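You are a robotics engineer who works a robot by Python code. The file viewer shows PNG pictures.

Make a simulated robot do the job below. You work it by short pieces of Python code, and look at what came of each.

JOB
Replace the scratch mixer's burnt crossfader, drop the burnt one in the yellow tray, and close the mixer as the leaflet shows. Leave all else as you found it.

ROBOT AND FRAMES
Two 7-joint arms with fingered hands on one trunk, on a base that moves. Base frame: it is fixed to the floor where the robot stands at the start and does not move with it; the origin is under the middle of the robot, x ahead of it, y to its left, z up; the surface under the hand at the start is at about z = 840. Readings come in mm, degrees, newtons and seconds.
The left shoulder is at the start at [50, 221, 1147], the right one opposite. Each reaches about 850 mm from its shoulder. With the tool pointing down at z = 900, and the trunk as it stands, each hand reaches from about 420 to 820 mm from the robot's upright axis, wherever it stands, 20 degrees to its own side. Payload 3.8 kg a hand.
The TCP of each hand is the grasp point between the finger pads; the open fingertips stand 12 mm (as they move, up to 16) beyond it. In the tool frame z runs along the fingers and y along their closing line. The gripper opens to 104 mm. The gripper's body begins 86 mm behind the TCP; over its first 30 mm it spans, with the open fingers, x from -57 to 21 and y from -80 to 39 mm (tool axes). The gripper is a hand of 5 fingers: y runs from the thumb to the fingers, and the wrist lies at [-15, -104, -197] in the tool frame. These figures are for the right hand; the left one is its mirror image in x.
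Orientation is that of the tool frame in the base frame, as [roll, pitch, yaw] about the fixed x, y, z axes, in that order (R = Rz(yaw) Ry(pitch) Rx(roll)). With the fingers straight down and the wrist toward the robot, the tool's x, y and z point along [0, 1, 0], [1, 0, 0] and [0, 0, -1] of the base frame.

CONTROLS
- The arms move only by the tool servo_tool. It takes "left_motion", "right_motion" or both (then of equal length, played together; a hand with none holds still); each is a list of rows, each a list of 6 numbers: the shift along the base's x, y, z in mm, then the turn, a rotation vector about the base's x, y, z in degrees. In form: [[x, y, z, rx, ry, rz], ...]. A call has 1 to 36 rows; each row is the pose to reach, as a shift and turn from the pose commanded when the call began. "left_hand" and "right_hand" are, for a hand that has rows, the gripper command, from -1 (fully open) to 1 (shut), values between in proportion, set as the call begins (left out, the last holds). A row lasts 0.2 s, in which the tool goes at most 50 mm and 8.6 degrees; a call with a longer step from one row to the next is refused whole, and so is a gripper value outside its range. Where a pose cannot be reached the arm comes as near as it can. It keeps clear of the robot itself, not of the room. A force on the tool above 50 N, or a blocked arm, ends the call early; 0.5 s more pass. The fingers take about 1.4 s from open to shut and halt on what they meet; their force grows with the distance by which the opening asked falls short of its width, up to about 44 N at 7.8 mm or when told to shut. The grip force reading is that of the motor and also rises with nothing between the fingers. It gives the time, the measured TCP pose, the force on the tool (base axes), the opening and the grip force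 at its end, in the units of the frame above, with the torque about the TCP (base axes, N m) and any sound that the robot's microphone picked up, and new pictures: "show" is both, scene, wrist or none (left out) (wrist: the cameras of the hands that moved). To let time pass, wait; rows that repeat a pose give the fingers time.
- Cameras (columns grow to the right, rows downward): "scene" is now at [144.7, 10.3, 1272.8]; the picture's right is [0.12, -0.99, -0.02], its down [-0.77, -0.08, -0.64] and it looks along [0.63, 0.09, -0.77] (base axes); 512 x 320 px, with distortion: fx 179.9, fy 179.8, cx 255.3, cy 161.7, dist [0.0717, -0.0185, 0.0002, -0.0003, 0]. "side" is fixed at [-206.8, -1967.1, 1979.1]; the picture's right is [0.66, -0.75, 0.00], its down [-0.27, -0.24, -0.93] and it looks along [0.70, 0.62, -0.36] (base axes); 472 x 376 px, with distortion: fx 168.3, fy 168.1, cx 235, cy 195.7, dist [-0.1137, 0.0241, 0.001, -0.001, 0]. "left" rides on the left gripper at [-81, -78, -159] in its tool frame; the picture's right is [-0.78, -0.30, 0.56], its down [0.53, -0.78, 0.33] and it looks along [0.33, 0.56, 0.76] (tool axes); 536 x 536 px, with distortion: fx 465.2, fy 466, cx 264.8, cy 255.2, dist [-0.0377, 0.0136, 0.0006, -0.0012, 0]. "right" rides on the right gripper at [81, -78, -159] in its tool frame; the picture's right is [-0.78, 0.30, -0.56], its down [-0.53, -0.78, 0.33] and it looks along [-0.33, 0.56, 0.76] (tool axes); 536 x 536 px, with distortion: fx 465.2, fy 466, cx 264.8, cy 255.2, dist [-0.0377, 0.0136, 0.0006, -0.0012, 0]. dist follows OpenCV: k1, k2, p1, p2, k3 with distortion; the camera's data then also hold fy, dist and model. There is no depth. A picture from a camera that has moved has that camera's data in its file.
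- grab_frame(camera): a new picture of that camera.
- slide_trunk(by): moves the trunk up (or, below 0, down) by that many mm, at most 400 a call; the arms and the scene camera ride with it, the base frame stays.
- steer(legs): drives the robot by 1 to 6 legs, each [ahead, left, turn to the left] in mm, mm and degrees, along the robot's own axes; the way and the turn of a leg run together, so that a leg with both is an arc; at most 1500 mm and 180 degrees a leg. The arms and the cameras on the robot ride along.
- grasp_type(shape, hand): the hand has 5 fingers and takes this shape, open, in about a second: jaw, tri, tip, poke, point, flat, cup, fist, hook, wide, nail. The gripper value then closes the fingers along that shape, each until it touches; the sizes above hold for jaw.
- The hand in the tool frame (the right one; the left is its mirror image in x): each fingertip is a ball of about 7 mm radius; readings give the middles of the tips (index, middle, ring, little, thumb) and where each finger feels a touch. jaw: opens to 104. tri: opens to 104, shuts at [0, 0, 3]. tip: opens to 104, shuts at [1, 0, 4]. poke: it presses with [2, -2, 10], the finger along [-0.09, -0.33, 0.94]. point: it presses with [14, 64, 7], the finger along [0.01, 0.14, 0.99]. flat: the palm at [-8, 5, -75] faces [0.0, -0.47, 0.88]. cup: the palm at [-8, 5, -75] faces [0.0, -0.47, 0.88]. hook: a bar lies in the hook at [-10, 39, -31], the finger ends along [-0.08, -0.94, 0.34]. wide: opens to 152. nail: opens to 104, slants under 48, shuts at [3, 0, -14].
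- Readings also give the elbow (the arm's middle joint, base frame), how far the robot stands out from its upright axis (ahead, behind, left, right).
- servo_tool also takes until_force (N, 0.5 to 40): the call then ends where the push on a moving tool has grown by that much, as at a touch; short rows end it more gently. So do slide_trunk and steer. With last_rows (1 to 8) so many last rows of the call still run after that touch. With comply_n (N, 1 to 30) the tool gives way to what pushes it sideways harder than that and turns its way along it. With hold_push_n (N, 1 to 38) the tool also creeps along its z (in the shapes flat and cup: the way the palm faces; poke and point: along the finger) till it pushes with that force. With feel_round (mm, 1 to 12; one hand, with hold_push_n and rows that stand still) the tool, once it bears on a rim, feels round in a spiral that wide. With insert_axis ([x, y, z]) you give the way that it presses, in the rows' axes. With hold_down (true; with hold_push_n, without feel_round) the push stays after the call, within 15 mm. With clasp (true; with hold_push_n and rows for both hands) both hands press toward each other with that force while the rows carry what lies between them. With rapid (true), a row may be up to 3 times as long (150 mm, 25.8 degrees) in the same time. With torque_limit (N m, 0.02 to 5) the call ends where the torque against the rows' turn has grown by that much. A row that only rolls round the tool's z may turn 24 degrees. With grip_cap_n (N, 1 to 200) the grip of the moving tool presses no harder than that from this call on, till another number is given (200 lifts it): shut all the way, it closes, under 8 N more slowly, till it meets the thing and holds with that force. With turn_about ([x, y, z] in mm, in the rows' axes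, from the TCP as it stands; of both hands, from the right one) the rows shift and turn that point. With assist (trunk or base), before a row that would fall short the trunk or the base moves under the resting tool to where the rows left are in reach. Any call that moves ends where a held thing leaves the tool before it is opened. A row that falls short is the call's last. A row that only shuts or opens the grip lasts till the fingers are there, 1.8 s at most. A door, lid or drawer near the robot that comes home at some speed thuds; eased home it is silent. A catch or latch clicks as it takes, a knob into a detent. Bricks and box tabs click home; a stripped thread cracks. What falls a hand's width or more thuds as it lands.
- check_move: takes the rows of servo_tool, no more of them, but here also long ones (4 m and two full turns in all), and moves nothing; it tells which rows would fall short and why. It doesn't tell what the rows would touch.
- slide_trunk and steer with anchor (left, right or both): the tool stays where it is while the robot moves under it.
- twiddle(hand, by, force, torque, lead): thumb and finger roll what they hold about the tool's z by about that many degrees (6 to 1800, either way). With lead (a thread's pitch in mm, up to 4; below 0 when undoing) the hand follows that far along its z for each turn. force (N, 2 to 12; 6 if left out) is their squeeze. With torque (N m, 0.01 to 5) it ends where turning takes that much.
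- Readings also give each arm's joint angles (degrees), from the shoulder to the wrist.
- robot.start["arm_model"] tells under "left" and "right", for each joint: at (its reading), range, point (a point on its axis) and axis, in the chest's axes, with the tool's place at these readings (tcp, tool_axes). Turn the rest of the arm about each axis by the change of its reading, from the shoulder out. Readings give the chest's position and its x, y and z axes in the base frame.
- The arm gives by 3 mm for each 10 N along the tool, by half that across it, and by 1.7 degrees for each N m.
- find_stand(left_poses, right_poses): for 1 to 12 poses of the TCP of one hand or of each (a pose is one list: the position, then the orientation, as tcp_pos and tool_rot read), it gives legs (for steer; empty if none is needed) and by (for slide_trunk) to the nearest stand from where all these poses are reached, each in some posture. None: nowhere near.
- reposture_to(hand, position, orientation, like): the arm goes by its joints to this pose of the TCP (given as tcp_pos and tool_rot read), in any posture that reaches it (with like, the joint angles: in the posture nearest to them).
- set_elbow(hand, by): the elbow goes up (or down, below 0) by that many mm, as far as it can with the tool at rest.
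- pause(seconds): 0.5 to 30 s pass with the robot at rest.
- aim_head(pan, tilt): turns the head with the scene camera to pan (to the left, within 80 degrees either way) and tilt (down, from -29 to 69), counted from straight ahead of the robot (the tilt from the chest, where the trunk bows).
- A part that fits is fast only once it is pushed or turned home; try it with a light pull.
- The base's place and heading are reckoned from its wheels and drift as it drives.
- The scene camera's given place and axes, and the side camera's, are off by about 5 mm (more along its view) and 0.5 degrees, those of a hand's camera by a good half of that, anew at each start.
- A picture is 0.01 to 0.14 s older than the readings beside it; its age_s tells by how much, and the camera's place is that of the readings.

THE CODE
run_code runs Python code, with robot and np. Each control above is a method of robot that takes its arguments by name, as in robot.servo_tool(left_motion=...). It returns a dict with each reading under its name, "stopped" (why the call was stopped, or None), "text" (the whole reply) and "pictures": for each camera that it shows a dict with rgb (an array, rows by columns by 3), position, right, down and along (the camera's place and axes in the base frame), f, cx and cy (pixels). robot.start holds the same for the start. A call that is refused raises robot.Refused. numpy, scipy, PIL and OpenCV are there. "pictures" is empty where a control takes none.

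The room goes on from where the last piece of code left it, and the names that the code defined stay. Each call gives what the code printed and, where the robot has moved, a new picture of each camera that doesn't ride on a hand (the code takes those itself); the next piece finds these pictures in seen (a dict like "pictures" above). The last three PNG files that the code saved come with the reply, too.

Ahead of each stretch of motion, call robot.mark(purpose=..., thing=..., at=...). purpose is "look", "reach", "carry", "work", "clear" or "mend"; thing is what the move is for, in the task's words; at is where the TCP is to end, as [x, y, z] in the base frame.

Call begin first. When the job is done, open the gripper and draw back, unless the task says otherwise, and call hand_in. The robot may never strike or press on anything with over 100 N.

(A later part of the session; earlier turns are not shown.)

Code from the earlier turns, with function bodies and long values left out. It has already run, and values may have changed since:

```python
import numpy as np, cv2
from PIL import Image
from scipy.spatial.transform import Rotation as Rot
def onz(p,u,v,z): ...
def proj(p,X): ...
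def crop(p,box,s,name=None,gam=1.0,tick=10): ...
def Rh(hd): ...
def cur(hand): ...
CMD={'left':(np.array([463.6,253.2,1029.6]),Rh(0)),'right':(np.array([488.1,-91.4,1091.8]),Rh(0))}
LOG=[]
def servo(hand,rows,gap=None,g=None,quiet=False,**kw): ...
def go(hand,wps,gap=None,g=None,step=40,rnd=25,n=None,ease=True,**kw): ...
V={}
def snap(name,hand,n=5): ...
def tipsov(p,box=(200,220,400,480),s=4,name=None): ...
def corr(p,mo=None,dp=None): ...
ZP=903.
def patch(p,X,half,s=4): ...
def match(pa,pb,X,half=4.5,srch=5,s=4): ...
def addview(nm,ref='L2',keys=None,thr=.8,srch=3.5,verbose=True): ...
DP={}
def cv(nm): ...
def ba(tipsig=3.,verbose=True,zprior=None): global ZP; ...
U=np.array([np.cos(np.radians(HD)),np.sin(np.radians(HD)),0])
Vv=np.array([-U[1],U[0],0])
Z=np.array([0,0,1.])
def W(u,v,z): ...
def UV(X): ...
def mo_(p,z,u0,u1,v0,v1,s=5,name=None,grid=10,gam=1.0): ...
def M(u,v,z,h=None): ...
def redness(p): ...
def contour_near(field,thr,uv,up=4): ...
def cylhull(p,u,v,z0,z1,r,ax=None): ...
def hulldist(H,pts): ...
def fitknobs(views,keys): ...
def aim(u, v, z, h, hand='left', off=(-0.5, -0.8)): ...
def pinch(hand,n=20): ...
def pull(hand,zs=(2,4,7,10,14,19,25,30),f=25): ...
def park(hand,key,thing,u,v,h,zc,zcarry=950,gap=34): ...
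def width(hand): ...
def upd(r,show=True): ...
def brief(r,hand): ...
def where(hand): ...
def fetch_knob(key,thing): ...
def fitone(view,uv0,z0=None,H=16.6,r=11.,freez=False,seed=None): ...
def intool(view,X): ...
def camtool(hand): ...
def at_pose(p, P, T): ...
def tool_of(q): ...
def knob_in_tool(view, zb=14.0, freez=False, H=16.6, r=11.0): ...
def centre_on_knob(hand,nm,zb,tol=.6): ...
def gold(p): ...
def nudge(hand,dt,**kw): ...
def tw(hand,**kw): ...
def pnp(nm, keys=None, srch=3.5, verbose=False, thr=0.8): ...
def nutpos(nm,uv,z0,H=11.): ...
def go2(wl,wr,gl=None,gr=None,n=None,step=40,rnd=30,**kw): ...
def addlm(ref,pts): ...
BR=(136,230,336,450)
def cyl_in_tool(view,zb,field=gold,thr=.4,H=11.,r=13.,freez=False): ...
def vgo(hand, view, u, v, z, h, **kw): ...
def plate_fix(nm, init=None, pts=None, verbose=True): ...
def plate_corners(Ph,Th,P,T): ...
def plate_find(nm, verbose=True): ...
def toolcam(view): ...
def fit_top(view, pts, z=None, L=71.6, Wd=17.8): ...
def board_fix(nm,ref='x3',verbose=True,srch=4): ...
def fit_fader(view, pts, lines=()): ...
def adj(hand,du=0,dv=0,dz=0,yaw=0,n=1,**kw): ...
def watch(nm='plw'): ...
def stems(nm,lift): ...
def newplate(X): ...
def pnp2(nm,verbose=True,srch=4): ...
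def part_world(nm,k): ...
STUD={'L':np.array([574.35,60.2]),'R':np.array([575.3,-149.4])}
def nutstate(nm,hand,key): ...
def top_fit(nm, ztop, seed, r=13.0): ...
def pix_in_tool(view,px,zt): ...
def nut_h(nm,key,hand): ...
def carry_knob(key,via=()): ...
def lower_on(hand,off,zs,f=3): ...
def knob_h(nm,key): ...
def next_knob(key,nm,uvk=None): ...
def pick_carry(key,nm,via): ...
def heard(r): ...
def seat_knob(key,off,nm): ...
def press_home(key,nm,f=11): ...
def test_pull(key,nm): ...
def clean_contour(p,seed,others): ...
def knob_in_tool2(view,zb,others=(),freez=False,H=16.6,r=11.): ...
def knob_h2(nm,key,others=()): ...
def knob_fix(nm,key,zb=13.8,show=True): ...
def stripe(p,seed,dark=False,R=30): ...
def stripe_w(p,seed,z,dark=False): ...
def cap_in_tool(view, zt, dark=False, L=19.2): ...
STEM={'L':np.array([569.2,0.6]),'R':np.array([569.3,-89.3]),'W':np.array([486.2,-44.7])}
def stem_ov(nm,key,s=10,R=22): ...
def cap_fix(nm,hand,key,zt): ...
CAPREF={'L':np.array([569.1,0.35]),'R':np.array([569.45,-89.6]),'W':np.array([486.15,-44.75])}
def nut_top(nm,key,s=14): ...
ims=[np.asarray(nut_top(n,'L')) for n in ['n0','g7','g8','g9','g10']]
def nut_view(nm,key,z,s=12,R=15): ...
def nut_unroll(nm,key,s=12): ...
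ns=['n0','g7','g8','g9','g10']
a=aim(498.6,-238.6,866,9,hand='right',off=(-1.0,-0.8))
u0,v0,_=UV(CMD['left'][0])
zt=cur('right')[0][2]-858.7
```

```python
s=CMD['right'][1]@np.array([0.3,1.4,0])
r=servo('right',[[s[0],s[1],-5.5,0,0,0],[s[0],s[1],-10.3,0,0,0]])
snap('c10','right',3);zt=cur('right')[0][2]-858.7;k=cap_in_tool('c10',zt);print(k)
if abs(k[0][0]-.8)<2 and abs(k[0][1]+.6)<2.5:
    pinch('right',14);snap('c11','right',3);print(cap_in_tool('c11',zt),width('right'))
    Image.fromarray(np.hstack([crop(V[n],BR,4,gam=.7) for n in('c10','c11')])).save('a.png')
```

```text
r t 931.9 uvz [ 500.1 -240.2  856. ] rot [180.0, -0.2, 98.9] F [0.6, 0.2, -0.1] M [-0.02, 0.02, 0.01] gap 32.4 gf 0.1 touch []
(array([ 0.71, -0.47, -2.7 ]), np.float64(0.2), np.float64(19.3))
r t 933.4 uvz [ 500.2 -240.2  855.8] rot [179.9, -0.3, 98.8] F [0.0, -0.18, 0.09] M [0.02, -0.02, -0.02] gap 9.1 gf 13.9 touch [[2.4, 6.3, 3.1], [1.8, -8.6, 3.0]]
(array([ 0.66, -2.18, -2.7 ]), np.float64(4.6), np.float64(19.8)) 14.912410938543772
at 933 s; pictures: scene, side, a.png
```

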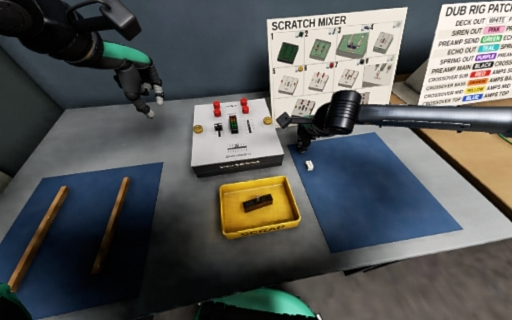

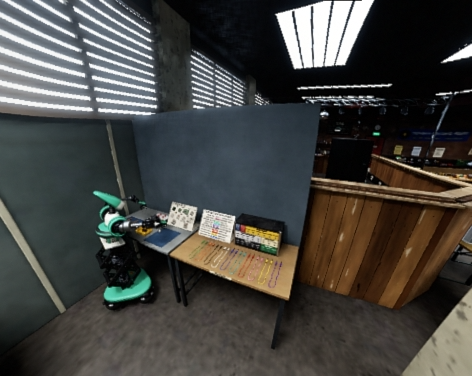

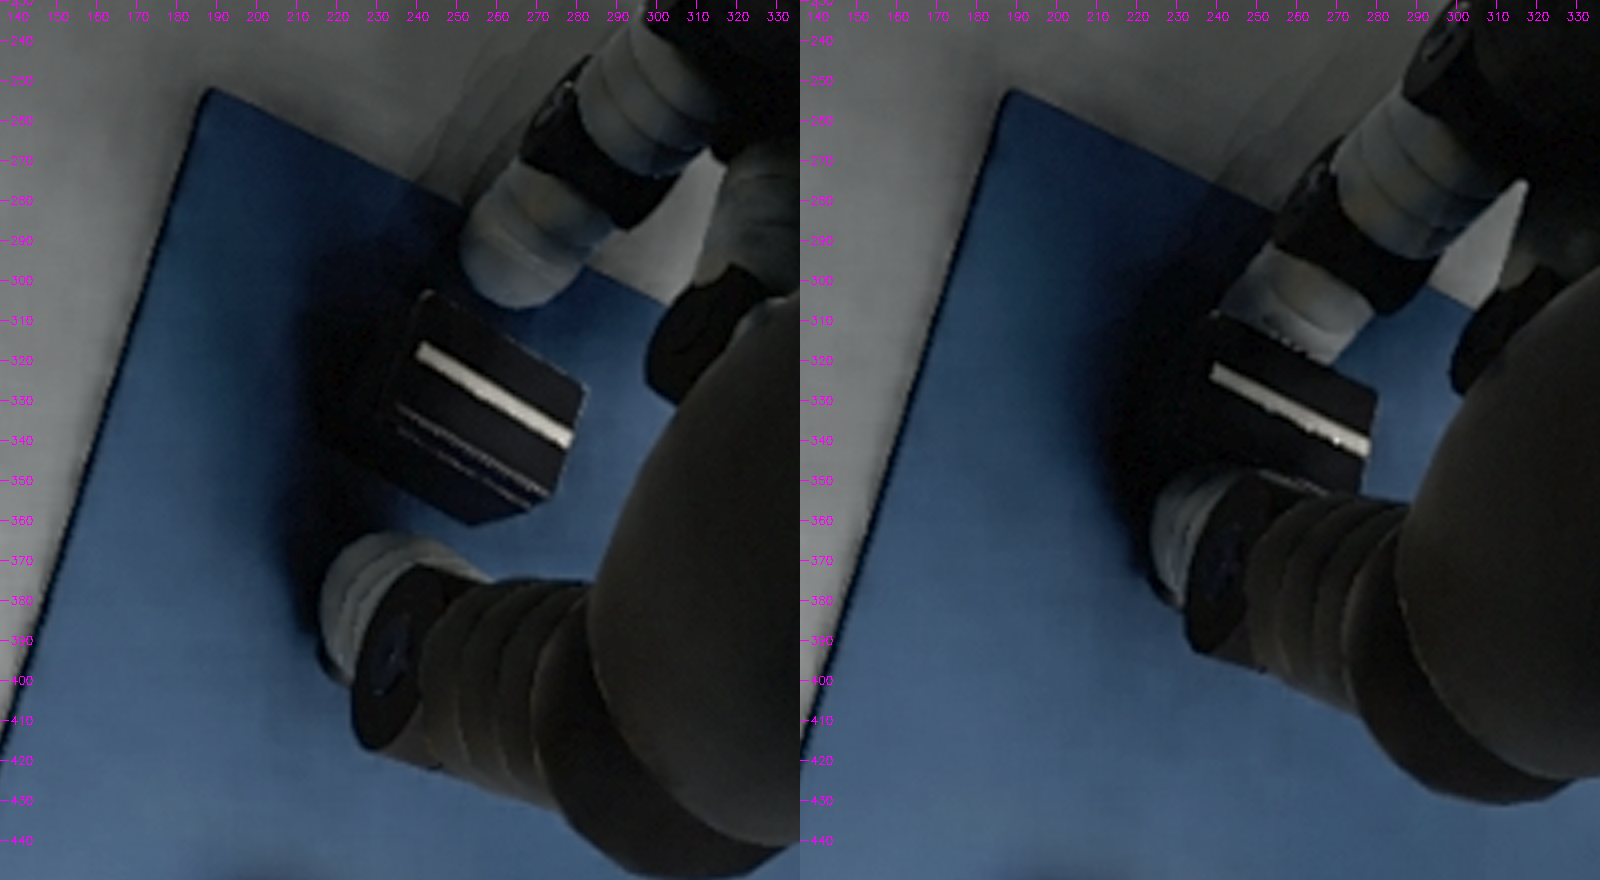

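```python
u0,v0,_=UV(CMD['right'][0]);hh=12.3;X=W(*CAPREF['R'],933.5)-Rh(hh)@np.array([0.66,-2.18,0]);a=(*X,hh)
robot.mark(purpose='carry',thing='black fader cap',at=list(a[:3]))
r=go2([(450,335,1030,0)],[M(u0,v0,932,9),M(522,-195,948,10),(a[0],a[1],948,hh),a],step=26,rnd=22)
off,dy,zt_=cap_fix('c12','right','R',-2.7)
```

```text
l t 936.5 uvz [ 526.4  192.9 1028. ] rot [179.9, -0.2, 90.0] F [-0.6, 0.1, -0.5] M [0.0, 0.01, 0.0] gap 30.8 gf 0.2 touch []
r t 936.5 uvz [569.3 -88.  932.5] rot [-180.0, -0.3, 102.0] F [0.8, -0.7, -0.5] M [-0.01, 0.0, 0.0] gap 7.5 gf 14.0 touch [[1.2, 5.9, 4.3], [1.3, -8.8, 3.0]]
c12 19 marks med 0.19 tcp [570.84 -89.39 933.33] [-179.99   -0.27  102.07]
  cap in tool [ 0.23 -2.19 -2.7 ] 18.6 top [568.67 -89.01 936.04] yaw -9.2 off [ 0.78 -0.59]
at 936 s; pictures: scene, side, a.png
```

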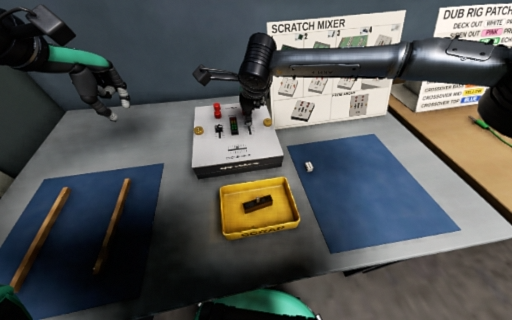

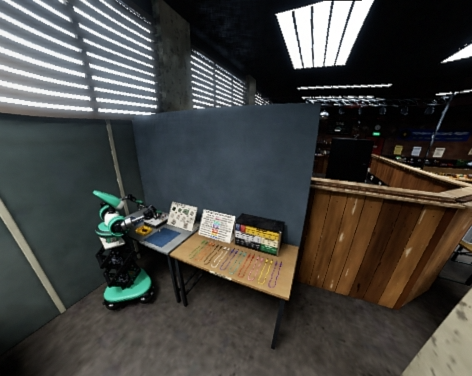

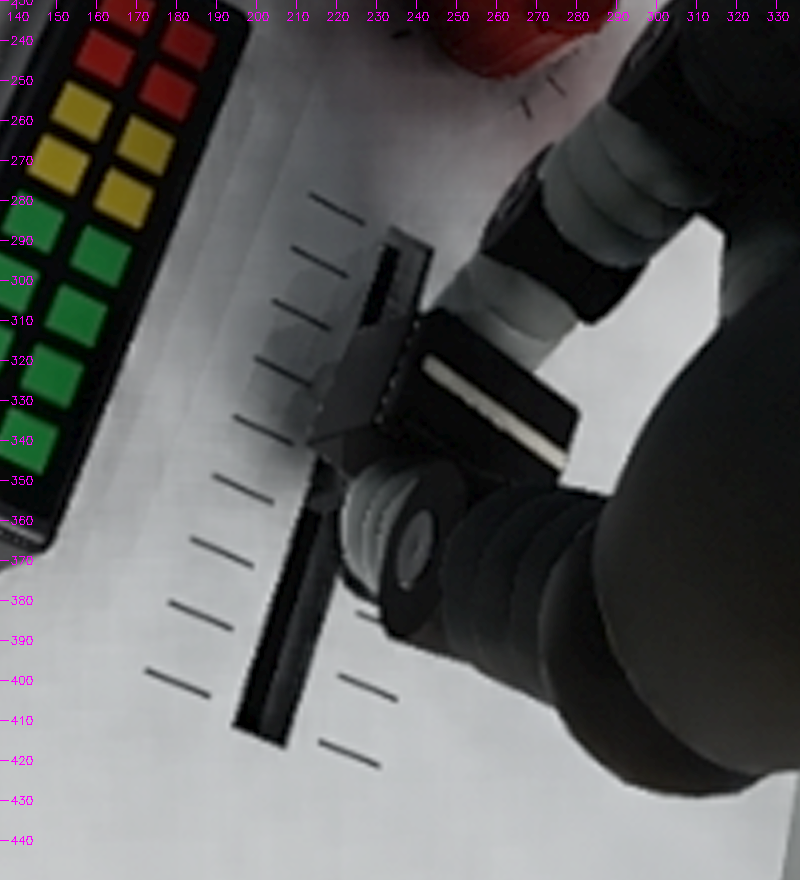

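```python
def cap_pts(c,R,dims):
    a,b,hh=dims;a2,b2=a-.5,b-.5
    P=np.array([[sx*a,sy*b,-hh] for sx,sy in((1,1),(1,-1),(-1,-1),(-1,1))]+[[sx*a,sy*b,0] for sx,sy in((1,1),(1,-1),(-1,-1),(-1,1))]+[[0,9.6,0],[0,-9.6,0]])
    Q=P@R.T+c;return np.array([W(*q) for q in Q])
def cap_ov(nm,c,rv,dims=(7,10.5,17),box=(200,295,295,375),s=9,gam=.5):
    p=cv(nm);im=crop(p,box,s,gam=gam);q=(proj(p,cap_pts(np.array(c),Rot.from_rotvec(np.radians(rv)).as_matrix(),dims))-box[:2])*s;q=np.round(q).astype(int)
    for i,j in[(0,1),(1,2),(2,3),(3,0),(4,5),(5,6),(6,7),(7,4),(0,4),(1,5),(2,6),(3,7),(8,9)]: cv2.line(im,tuple(q[i]),tuple(q[j]),(0,255,0),1)
    return im
Image.fromarray(np.hstack([cap_ov('pre_capR',(569.5,-89.7,920.2),(0,0,.4)),cap_ov('c12',(568.67,-89.01,936.04),(0,0,-9.2))])).save('d.png')
```

```text
at 936 s; pictures: d.png
```

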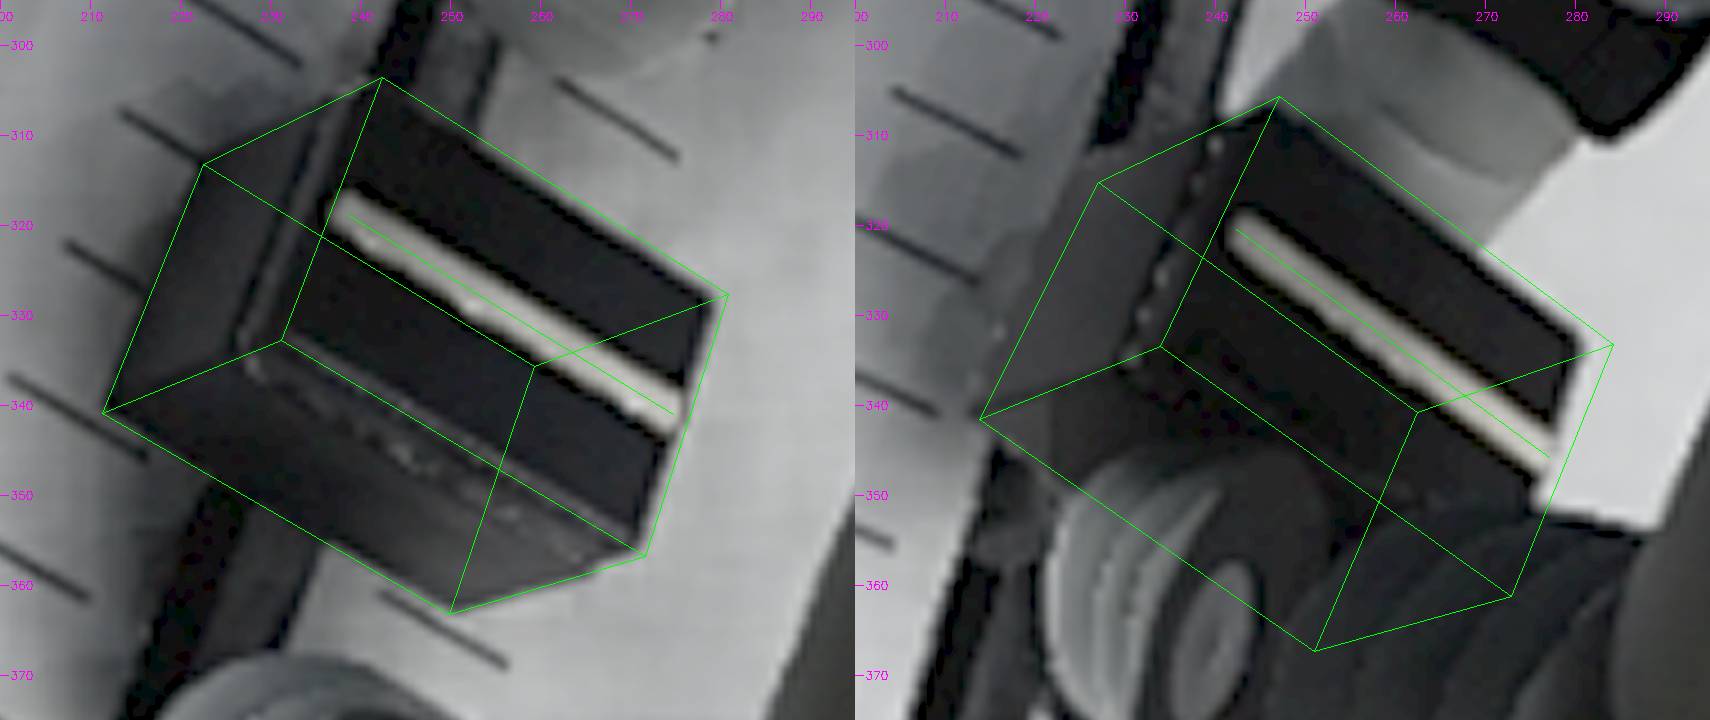

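```python
robot.mark(purpose='carry',thing='black fader cap',at=list(W(571.6,-89.7,917.5)))
adj('right',0.7,-0.3,-1.5,9.3,n=3)
off,dy,zt_=cap_fix('c13','right','R',-2.7)
w=CAPREF['R']-off;Image.fromarray(cap_ov('c13',(*w,zt_),(0,0,.3-dy))).save('d.png')
if np.abs(off).max()<1.3 and abs(dy)<3:
    r=lower_on('right',off,(0.5,1.5,2.5,3.5,4.5,6,8,10,12,13.5,14.5,15.5,16.5,17.5),3.5);print(heard(r))
    cap_fix('c14','right','R',-2.7)
```

```text
r t 937.4 uvz [570.5 -90.8 931.4] rot [179.9, 0.0, 111.2] F [-0.4, 0.0, 0.0] M [-0.02, 0.01, 0.03] gap 7.5 gf 14.0 touch [[0.6, 6.0, 4.3], [0.9, -9.4, 3.4]]
c13 21 marks med 0.13 tcp [571.45 -89.8  933.22] [179.93  -0.16 111.36]
  cap in tool [ 0.29 -2.15 -2.7 ] 19.0 top [569.28 -89.7  935.92] yaw 1.2 off [0.17 0.1 ]
r t 940.4 uvz [571.2 -89.2 916.2] rot [179.9, -0.1, 111.1] F [0.1, -1.1, 2.8] M [-0.01, 0.01, -0.04] gap 7.5 gf 14.2 touch [[0.7, 6.1, 3.6], [-0.3, -9.8, 3.0]]
[]
c14 21 marks med 0.2 tcp [572.04 -89.36 917.16] [179.88  -0.18 111.21]
  cap in tool [-3.75 -1.95 -2.7 ] 4.9 top [570.4  -93.27 919.84] yaw 4.4 off [-0.95  3.67]
at 940 s; pictures: scene, side, d.png, a.png
```

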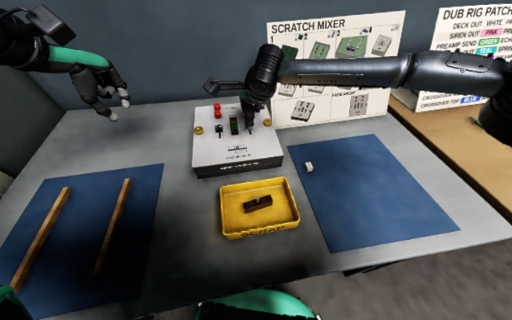

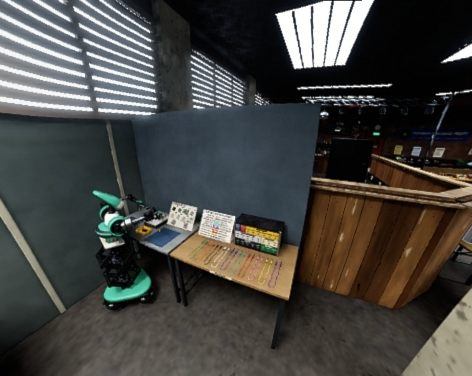

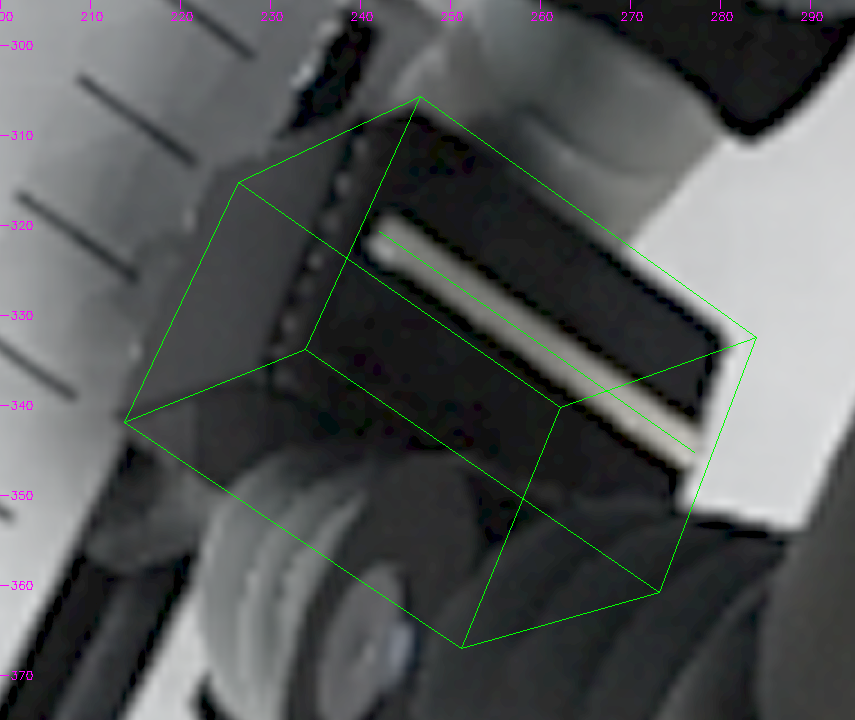

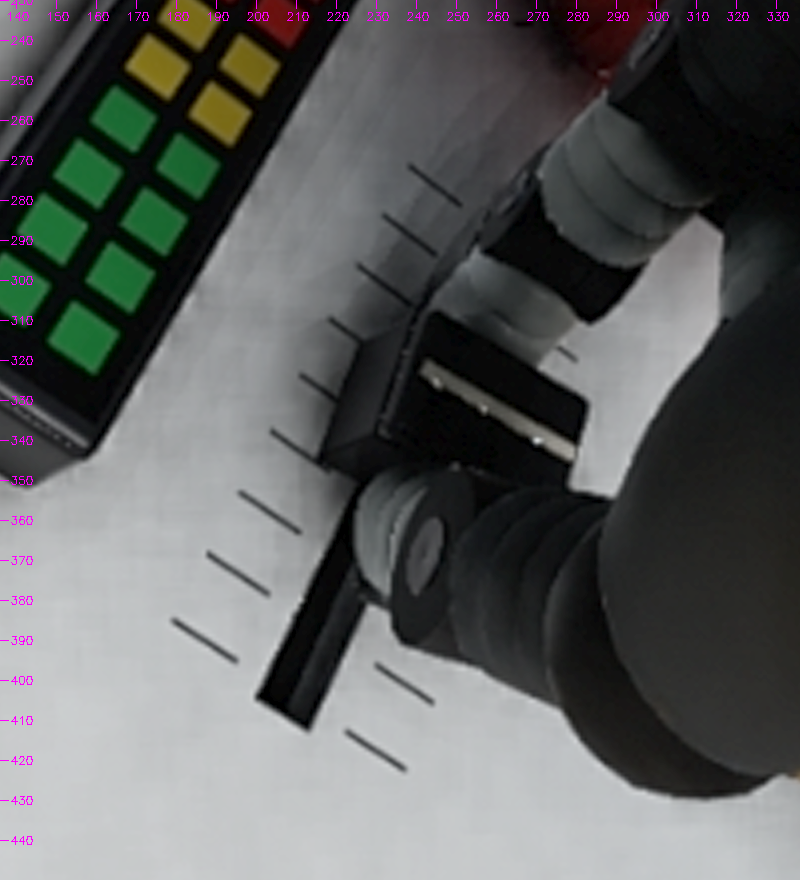

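```python
p=cv('c14');A,Bq=UV(onz(p,241.2,321.7,920.2)),UV(onz(p,279.3,343.3,920.2));d=A-Bq;yaw=np.degrees(np.arctan2(-d[0],d[1]));print((A+Bq)/2,yaw,np.linalg.norm(d))
robot.mark(purpose='work',thing='black fader cap',at=list(cur('right')[0]+[0,0,-1]))
cy=float(np.clip(0.3-yaw,-5,5))
r=servo('right',[[0,0,-z,0,0,cy*min(1,z/2)] for z in (1,2,3,4,5)],until_force=6);print(heard(r))
snap('c15','right',4);pnp2('c15');Image.fromarray(np.hstack([cap_ov('pre_capR',(569.5,-89.7,920.2),(0,0,.4)),cap_ov('c15',(569.5,-89.7,920.2),(0,0,.4))])).save('d.png')
```

```text
[570.04369963 -89.32745973 920.2       ] 6.686590375529679 20.05754034834844
r t 942.1 uvz [571.2 -89.2 915.8] rot [179.7, -0.3, 106.6] F [0.3, 0.3, 3.0] M [0.0, -0.02, 0.01] gap 7.8 gf 14.4 touch [[0.8, 6.2, 4.1], [-0.2, -9.3, 2.8]]
   > stopped in row 5 (right hand): the force on the tool changed by as much as was asked; the commanded pose now lies on the row's line, as far along as the tool got
[]
c15 21 marks med 0.2 tcp [572.03 -89.46 916.74] [179.67  -0.35 106.74]
at 942 s; pictures: scene, side, d.png
```

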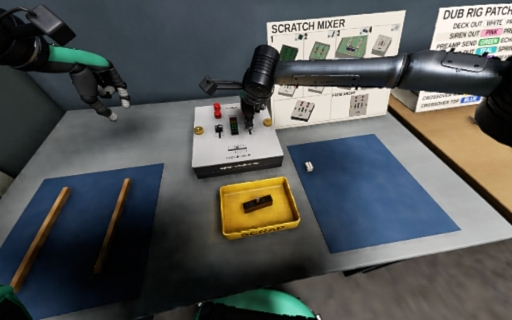

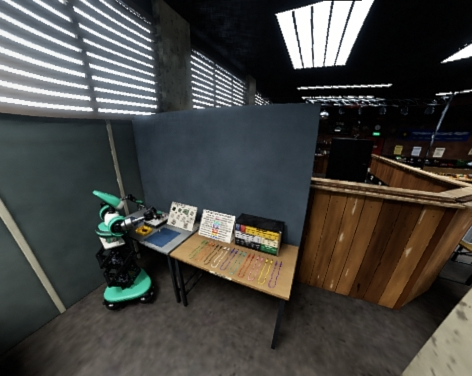

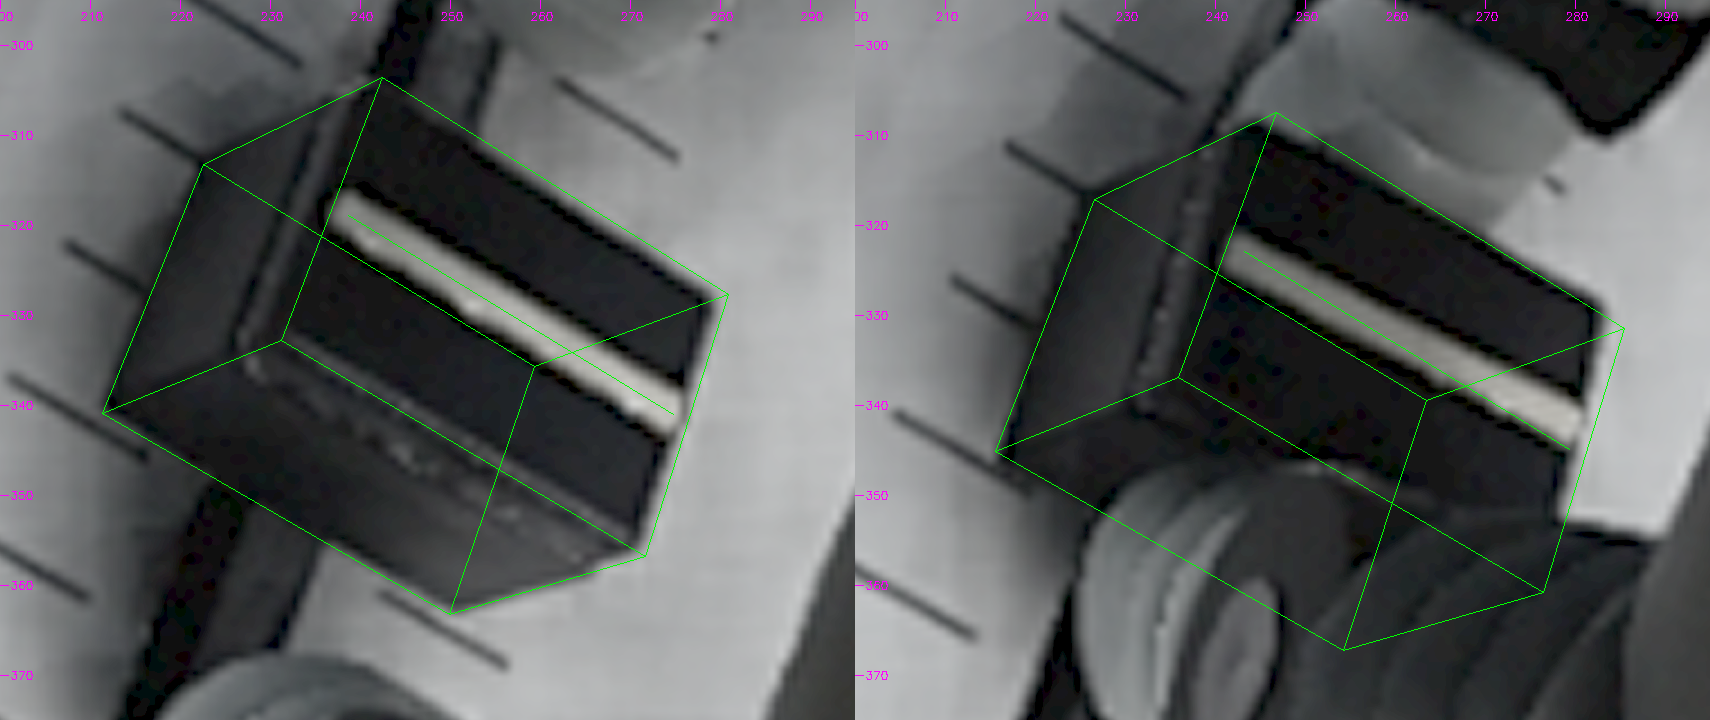

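```python
r=servo('right',[[0,0,0.8,0,0,-3.2]],quiet=True)
robot.mark(purpose='clear',thing='black fader cap',at=list(cur('right')[0]+[0,0,2]))
r=servo('right',[[0,0,2,0,0,0]]*2,gap=30)
snap('c16','right',4);pnp2('c16');print(stripe_w(cv('c16'),proj(cv('c16'),W(*STEM['R'],920.2))[0],920.2),'was',stripe_w(cv('pre_capR'),(256,330),920.2))
Image.fromarray(np.hstack([cap_ov('pre_capR',(569.5,-89.7,920.2),(0,0,.4)),cap_ov('c16',(569.5,-89.7,920.2),(0,0,.4))])).save('d.png')
Image.fromarray(V['c16']['rgb']).save('e.png')
p=cv('c8');print(stripe_w(p,proj(p,W(427.5,-238.6,858.7))[0],858.7,1));print(proj(cv('c16'),W(*STEM['W'],915.3)))
```

```text
r t 943.5 uvz [571.4 -89.1 916.6] rot [179.8, -0.3, 103.3] F [0.3, -0.4, -0.5] M [0.05, 0.0, 0.01] gap 11.4 gf 0.1 touch []
c16 17 marks med 0.16 tcp [572.19 -89.35 917.54] [179.69  -0.37 103.45]
(array([569.83, -89.24]), np.float64(0.5), np.float64(19.48), array([259.9, 333.7])) was (array([569.51, -89.68]), np.float64(0.4), np.float64(19.24), array([256.7, 329.9]))
(array([ 427.71, -239.26]), np.float64(1.1), np.float64(19.48), array([ 51.9, 450.1]))
[[ 58.98295149 524.92789646]]
at 944 s; pictures: scene, side, d.png, e.png
```

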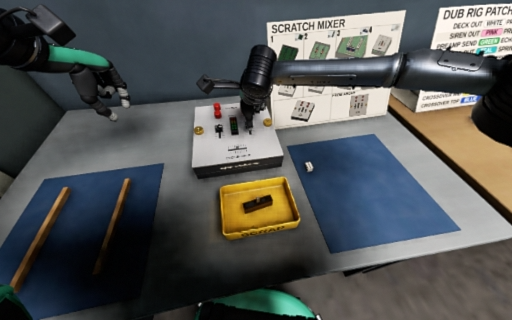

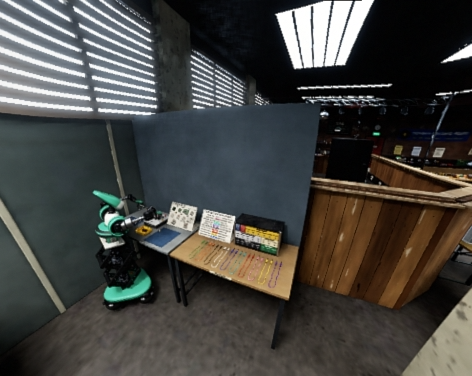

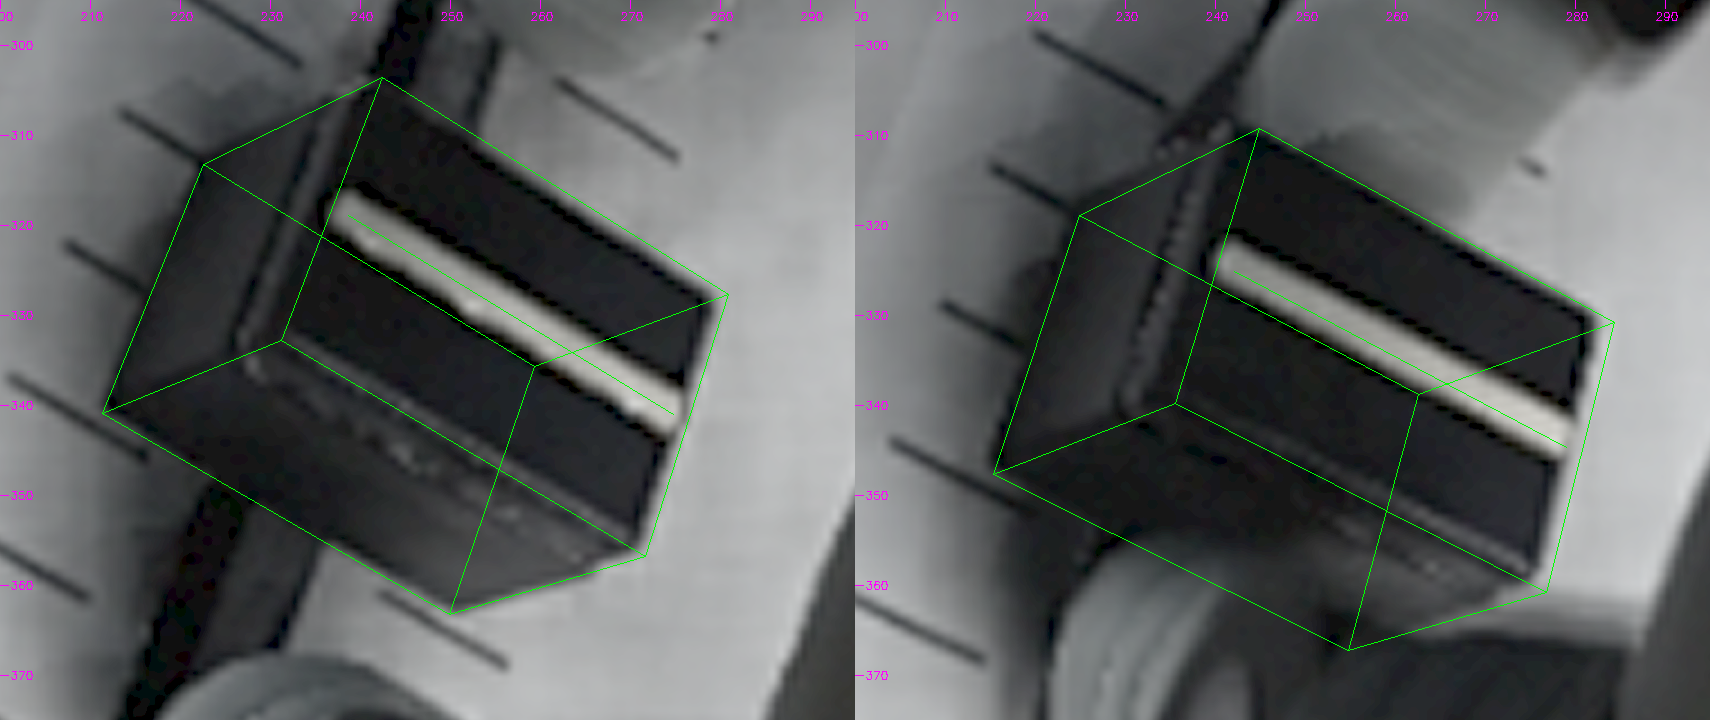

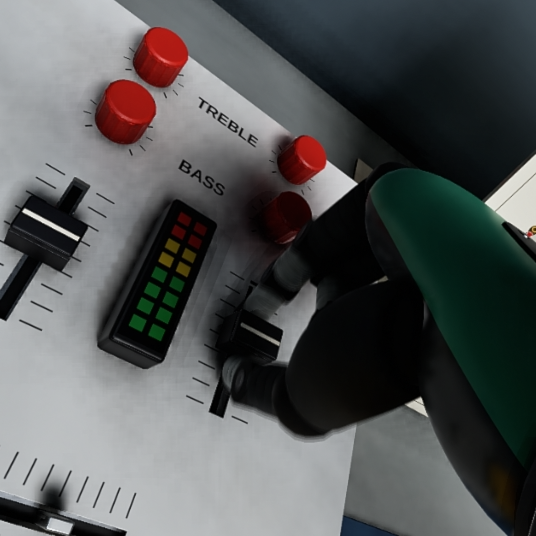

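```python
u0,v0,_=UV(CMD['right'][0]);a=aim(428.0,-239.2,868,17.6,hand='right',off=(-0.8,-0.8))
robot.mark(purpose='reach',thing='white crossfader cap',at=[a[0],a[1],856.5])
r=go('right',[M(u0,v0,946,13.5),M(450,-215,944,17),(a[0],a[1],905,17.6),a],gap=38,step=32,rnd=22)
snap('c17','right',4);zt=cur('right')[0][2]-858.7;print(cap_in_tool('c17',zt,True));crop(V['c17'],BR,4,'a.png',gam=.7)
```

```text
r t 946.5 uvz [ 429.3 -240.8  866.8] rot [-179.9, 0.1, 107.6] F [-0.1, -0.4, -0.3] M [0.01, 0.03, 0.01] gap 39.4 gf 0.1 touch []
(array([ 1.53, -0.83,  8.1 ]), np.float64(-0.0), np.float64(19.3))
at 947 s; pictures: scene, side, a.png
```

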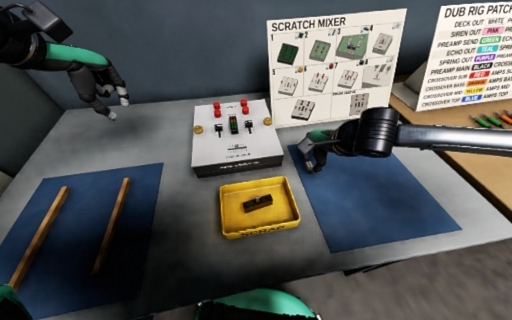

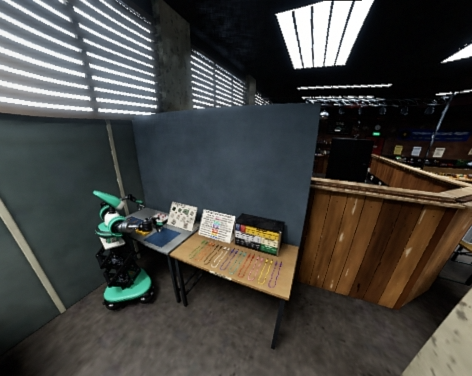

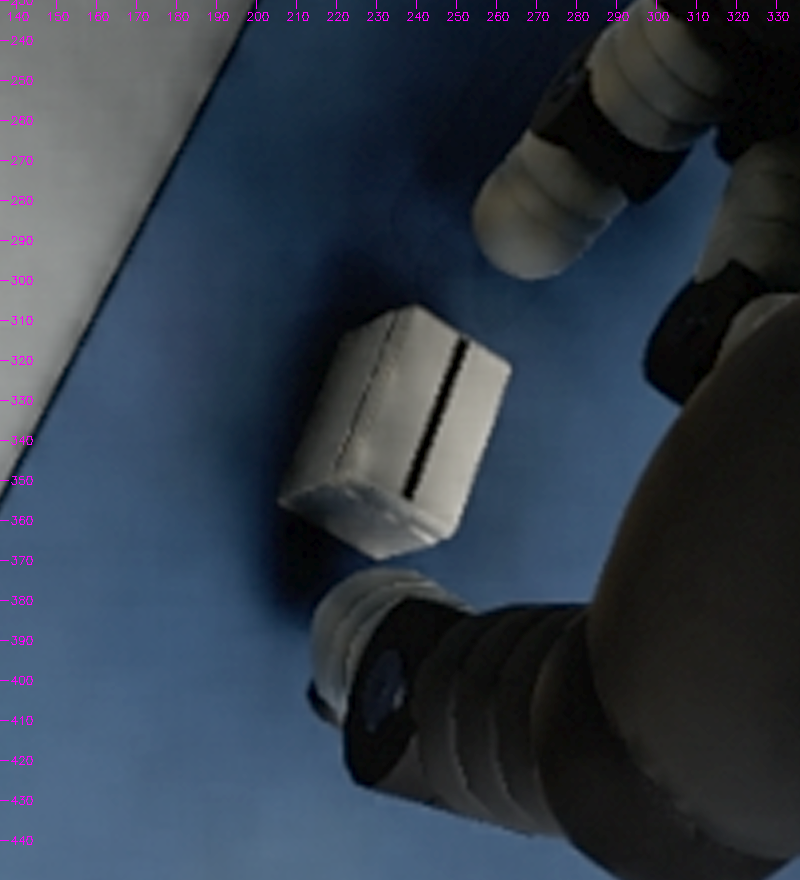

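```python
s=CMD['right'][1]@np.array([0.8,0,0])
r=servo('right',[[s[0],s[1],-6,0,0,0],[s[0],s[1],-11,0,0,0]])
snap('c18','right',3);zt=cur('right')[0][2]-858.7;k=cap_in_tool('c18',zt,True);print(k)
if abs(k[0][0]-.6)<1.6 and abs(k[0][1]+.6)<2.5:
    pinch('right',14);snap('c19','right',3);print(cap_in_tool('c19',zt,True),width('right'))
    Image.fromarray(np.hstack([crop(V[n],BR,4,gam=.7) for n in('c18','c19')])).save('a.png')
```

```text
r t 947.2 uvz [ 428.8 -240.4  855. ] rot [-179.8, 0.1, 107.6] F [0.5, -0.3, 0.8] M [-0.01, -0.04, -0.02] gap 39.4 gf 0.1 touch []
(array([ 0.97, -1.39, -3.7 ]), np.float64(0.0), np.float64(19.3))
r t 948.7 uvz [ 428.8 -240.5  855.4] rot [-179.9, 0.1, 107.6] F [0.2, 0.17, 0.07] M [0.0, -0.02, -0.02] gap 23.1 gf 14.3 touch [[1.0, 12.9, 2.4], [0.1, -8.7, 1.7]]
(array([ 1.05,  0.64, -3.7 ]), np.float64(2.0), np.float64(19.1)) 21.63007165961315
at 949 s; pictures: scene, side, a.png
```

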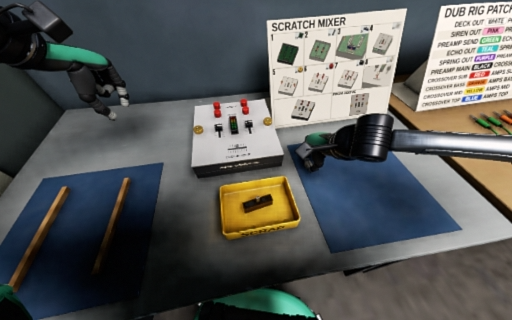

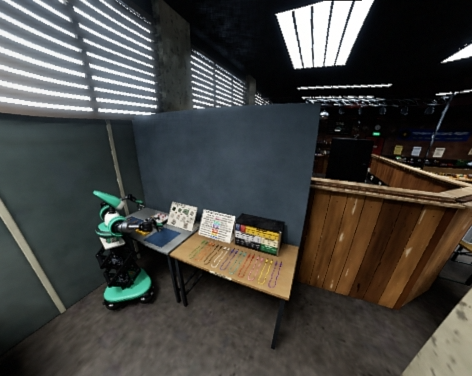

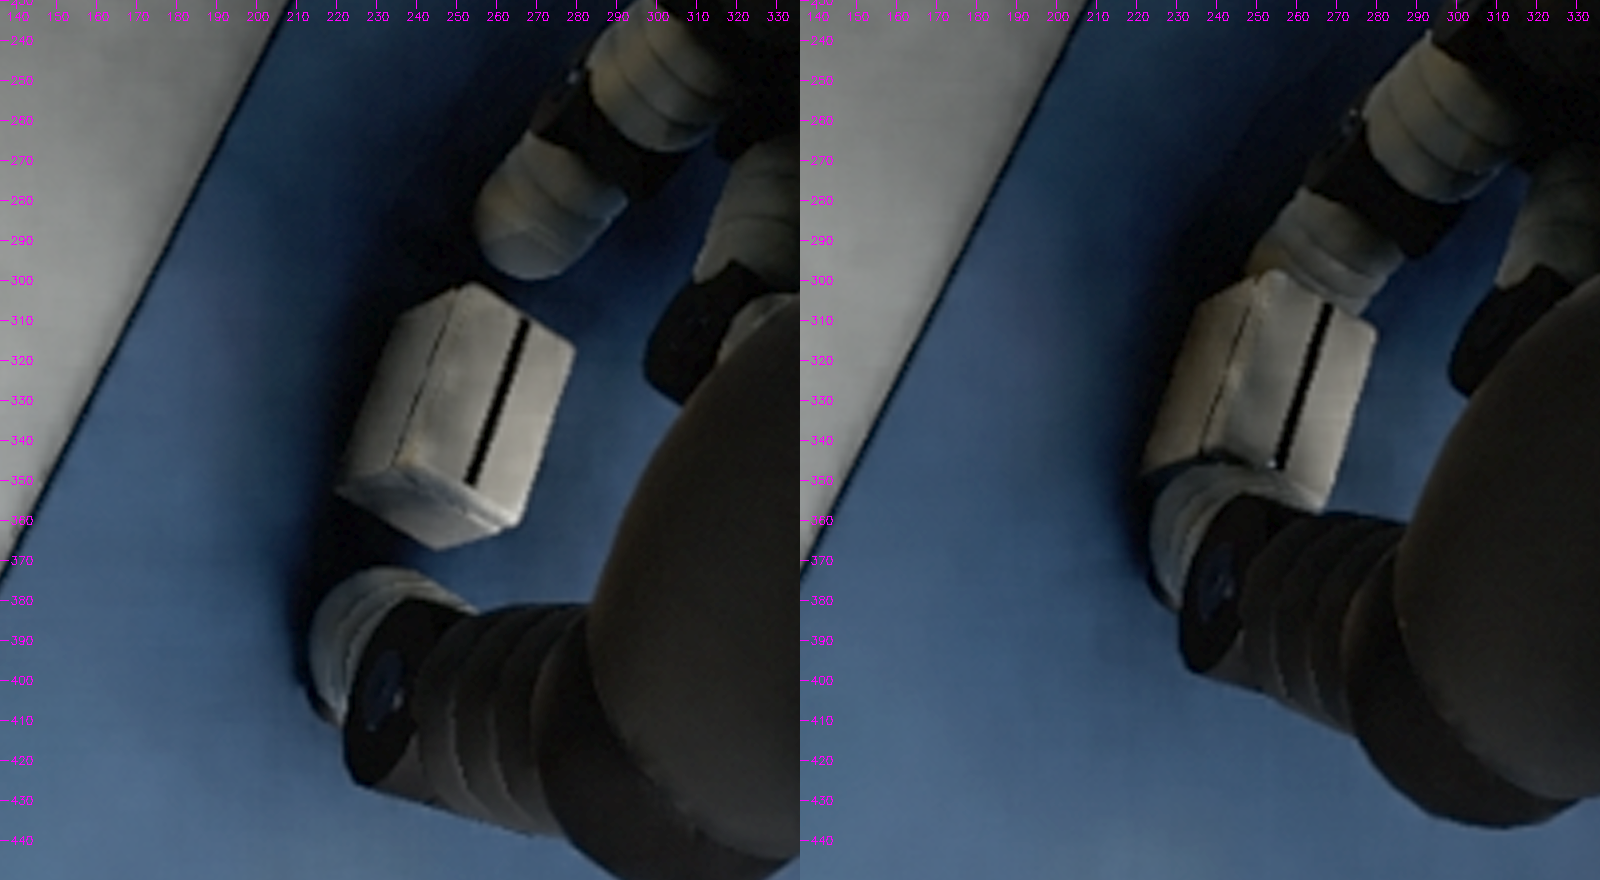

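```python
u0,v0,_=UV(CMD['right'][0]);hh=15.3;X=W(*CAPREF['W'],934)-Rh(hh)@np.array([1.05,0.3,0]);a=(*X,hh)
robot.mark(purpose='carry',thing='white crossfader cap',at=list(a[:3]))
r=go('right',[M(u0,v0,932,17.6),M(440,-198,946,17),(a[0],a[1],946,hh),a],step=28,rnd=22)
off,dy,zt_=cap_fix('c20','right','W',-3.4)
w=CAPREF['W']-off
Image.fromarray(np.hstack([cap_ov('pre_capW',(486.15,-44.75,920.2),(0,0,90.4),gam=.8),cap_ov('c20',(*w,zt_),(0,0,90.3-dy),gam=.8)])).save('d.png')
cand=[n for n in ['c12','c13','c14','c16','c3','c4','c5','c20'] if (5<proj(cv(n),W(*STEM['W'],915))[0]).all() and (proj(cv(n),W(*STEM['W'],915))[0]<530).all()]
Image.fromarray(np.hstack([stem_ov(n,'W',s=8) for n in cand])).save('e.png')
```

```text
r t 952.0 uvz [485.9 -46.5 933.7] rot [-179.8, 0.0, 105.2] F [0.1, 0.1, -0.4] M [0.0, -0.02, 0.01] gap 22.2 gf 13.7 touch [[0.3, 13.1, 3.2], [-0.5, -9.1, 2.2]]
c20 18 marks med 0.09 tcp [485.7  -46.34 932.87] [-179.81    0.03  105.34]
  cap in tool [ 0.45  0.97 -3.4 ] 17.6 top [486.69 -45.91 936.26] yaw -1.0 off [-0.54  1.16]
at 952 s; pictures: scene, side, a.png, d.png
```

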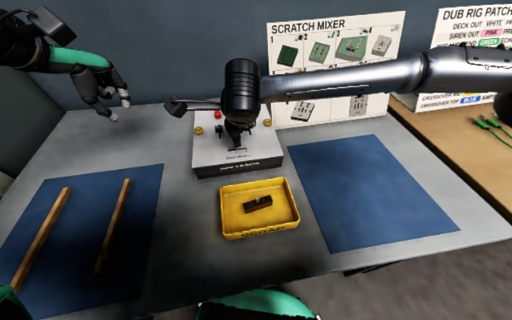

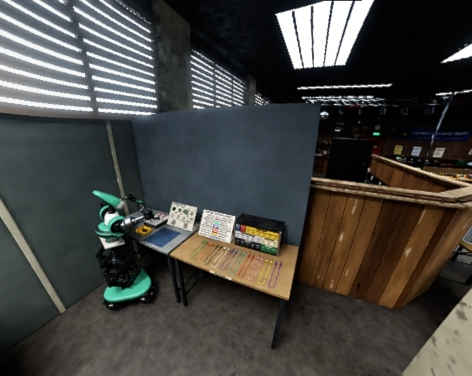

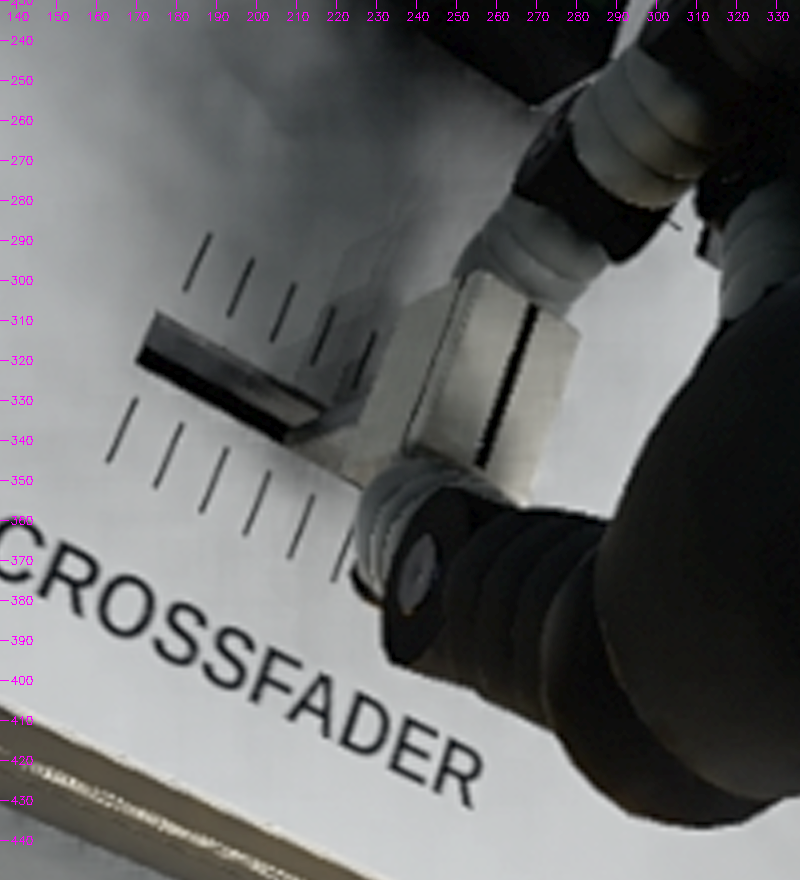

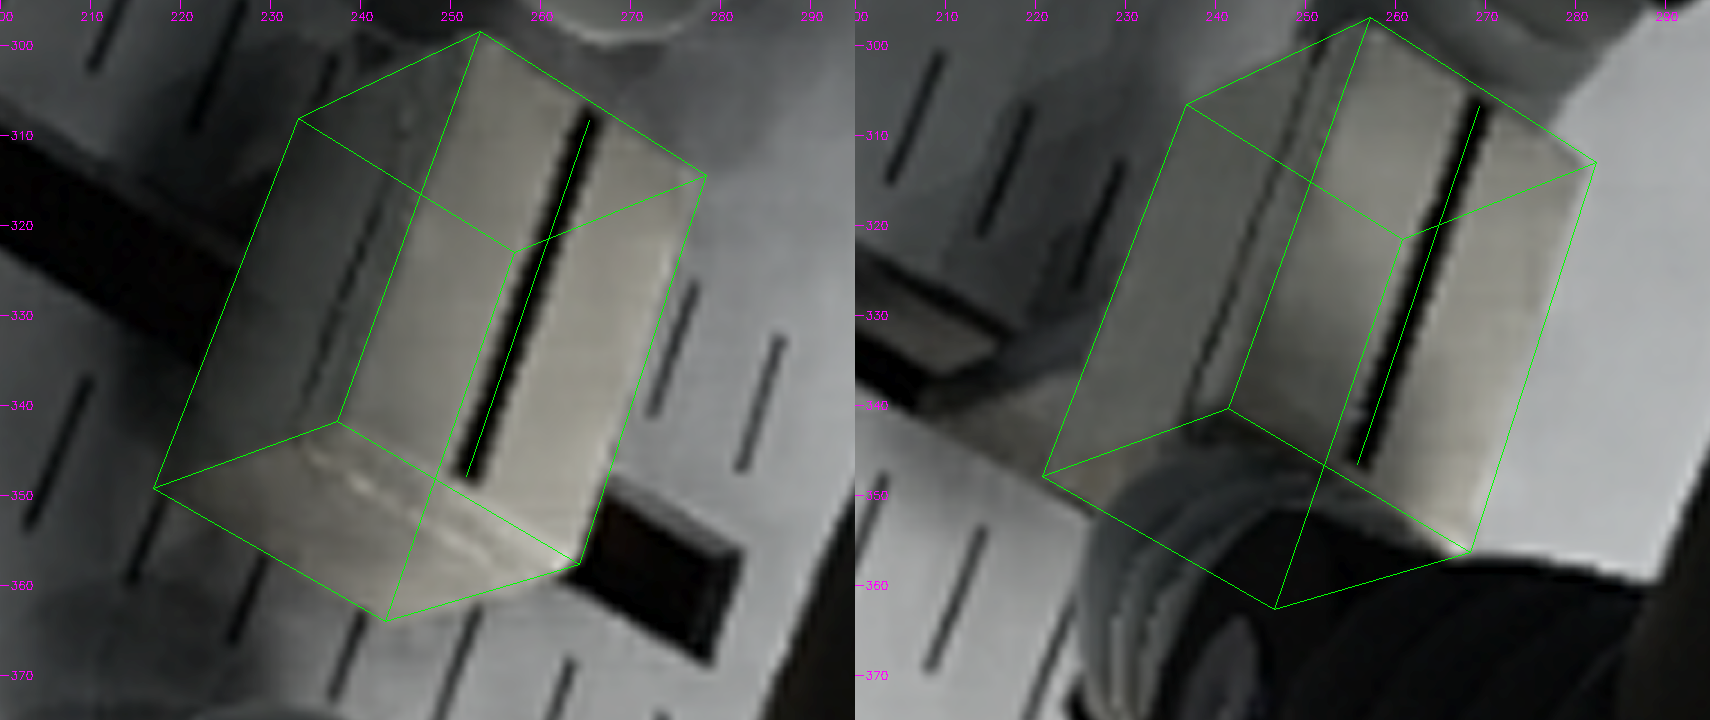

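```python
ims=[stem_ov(n,'W',s=8) for n in cand];ims+=[ims[0]*0]*((-len(ims))%4)
Image.fromarray(np.vstack([np.hstack(ims[i:i+4]) for i in range(0,len(ims),4)])).save('e.png');print(cand)
```

```text
['c12', 'c13', 'c14', 'c16', 'c3', 'c4', 'c20']
at 952 s; pictures: e.png
```

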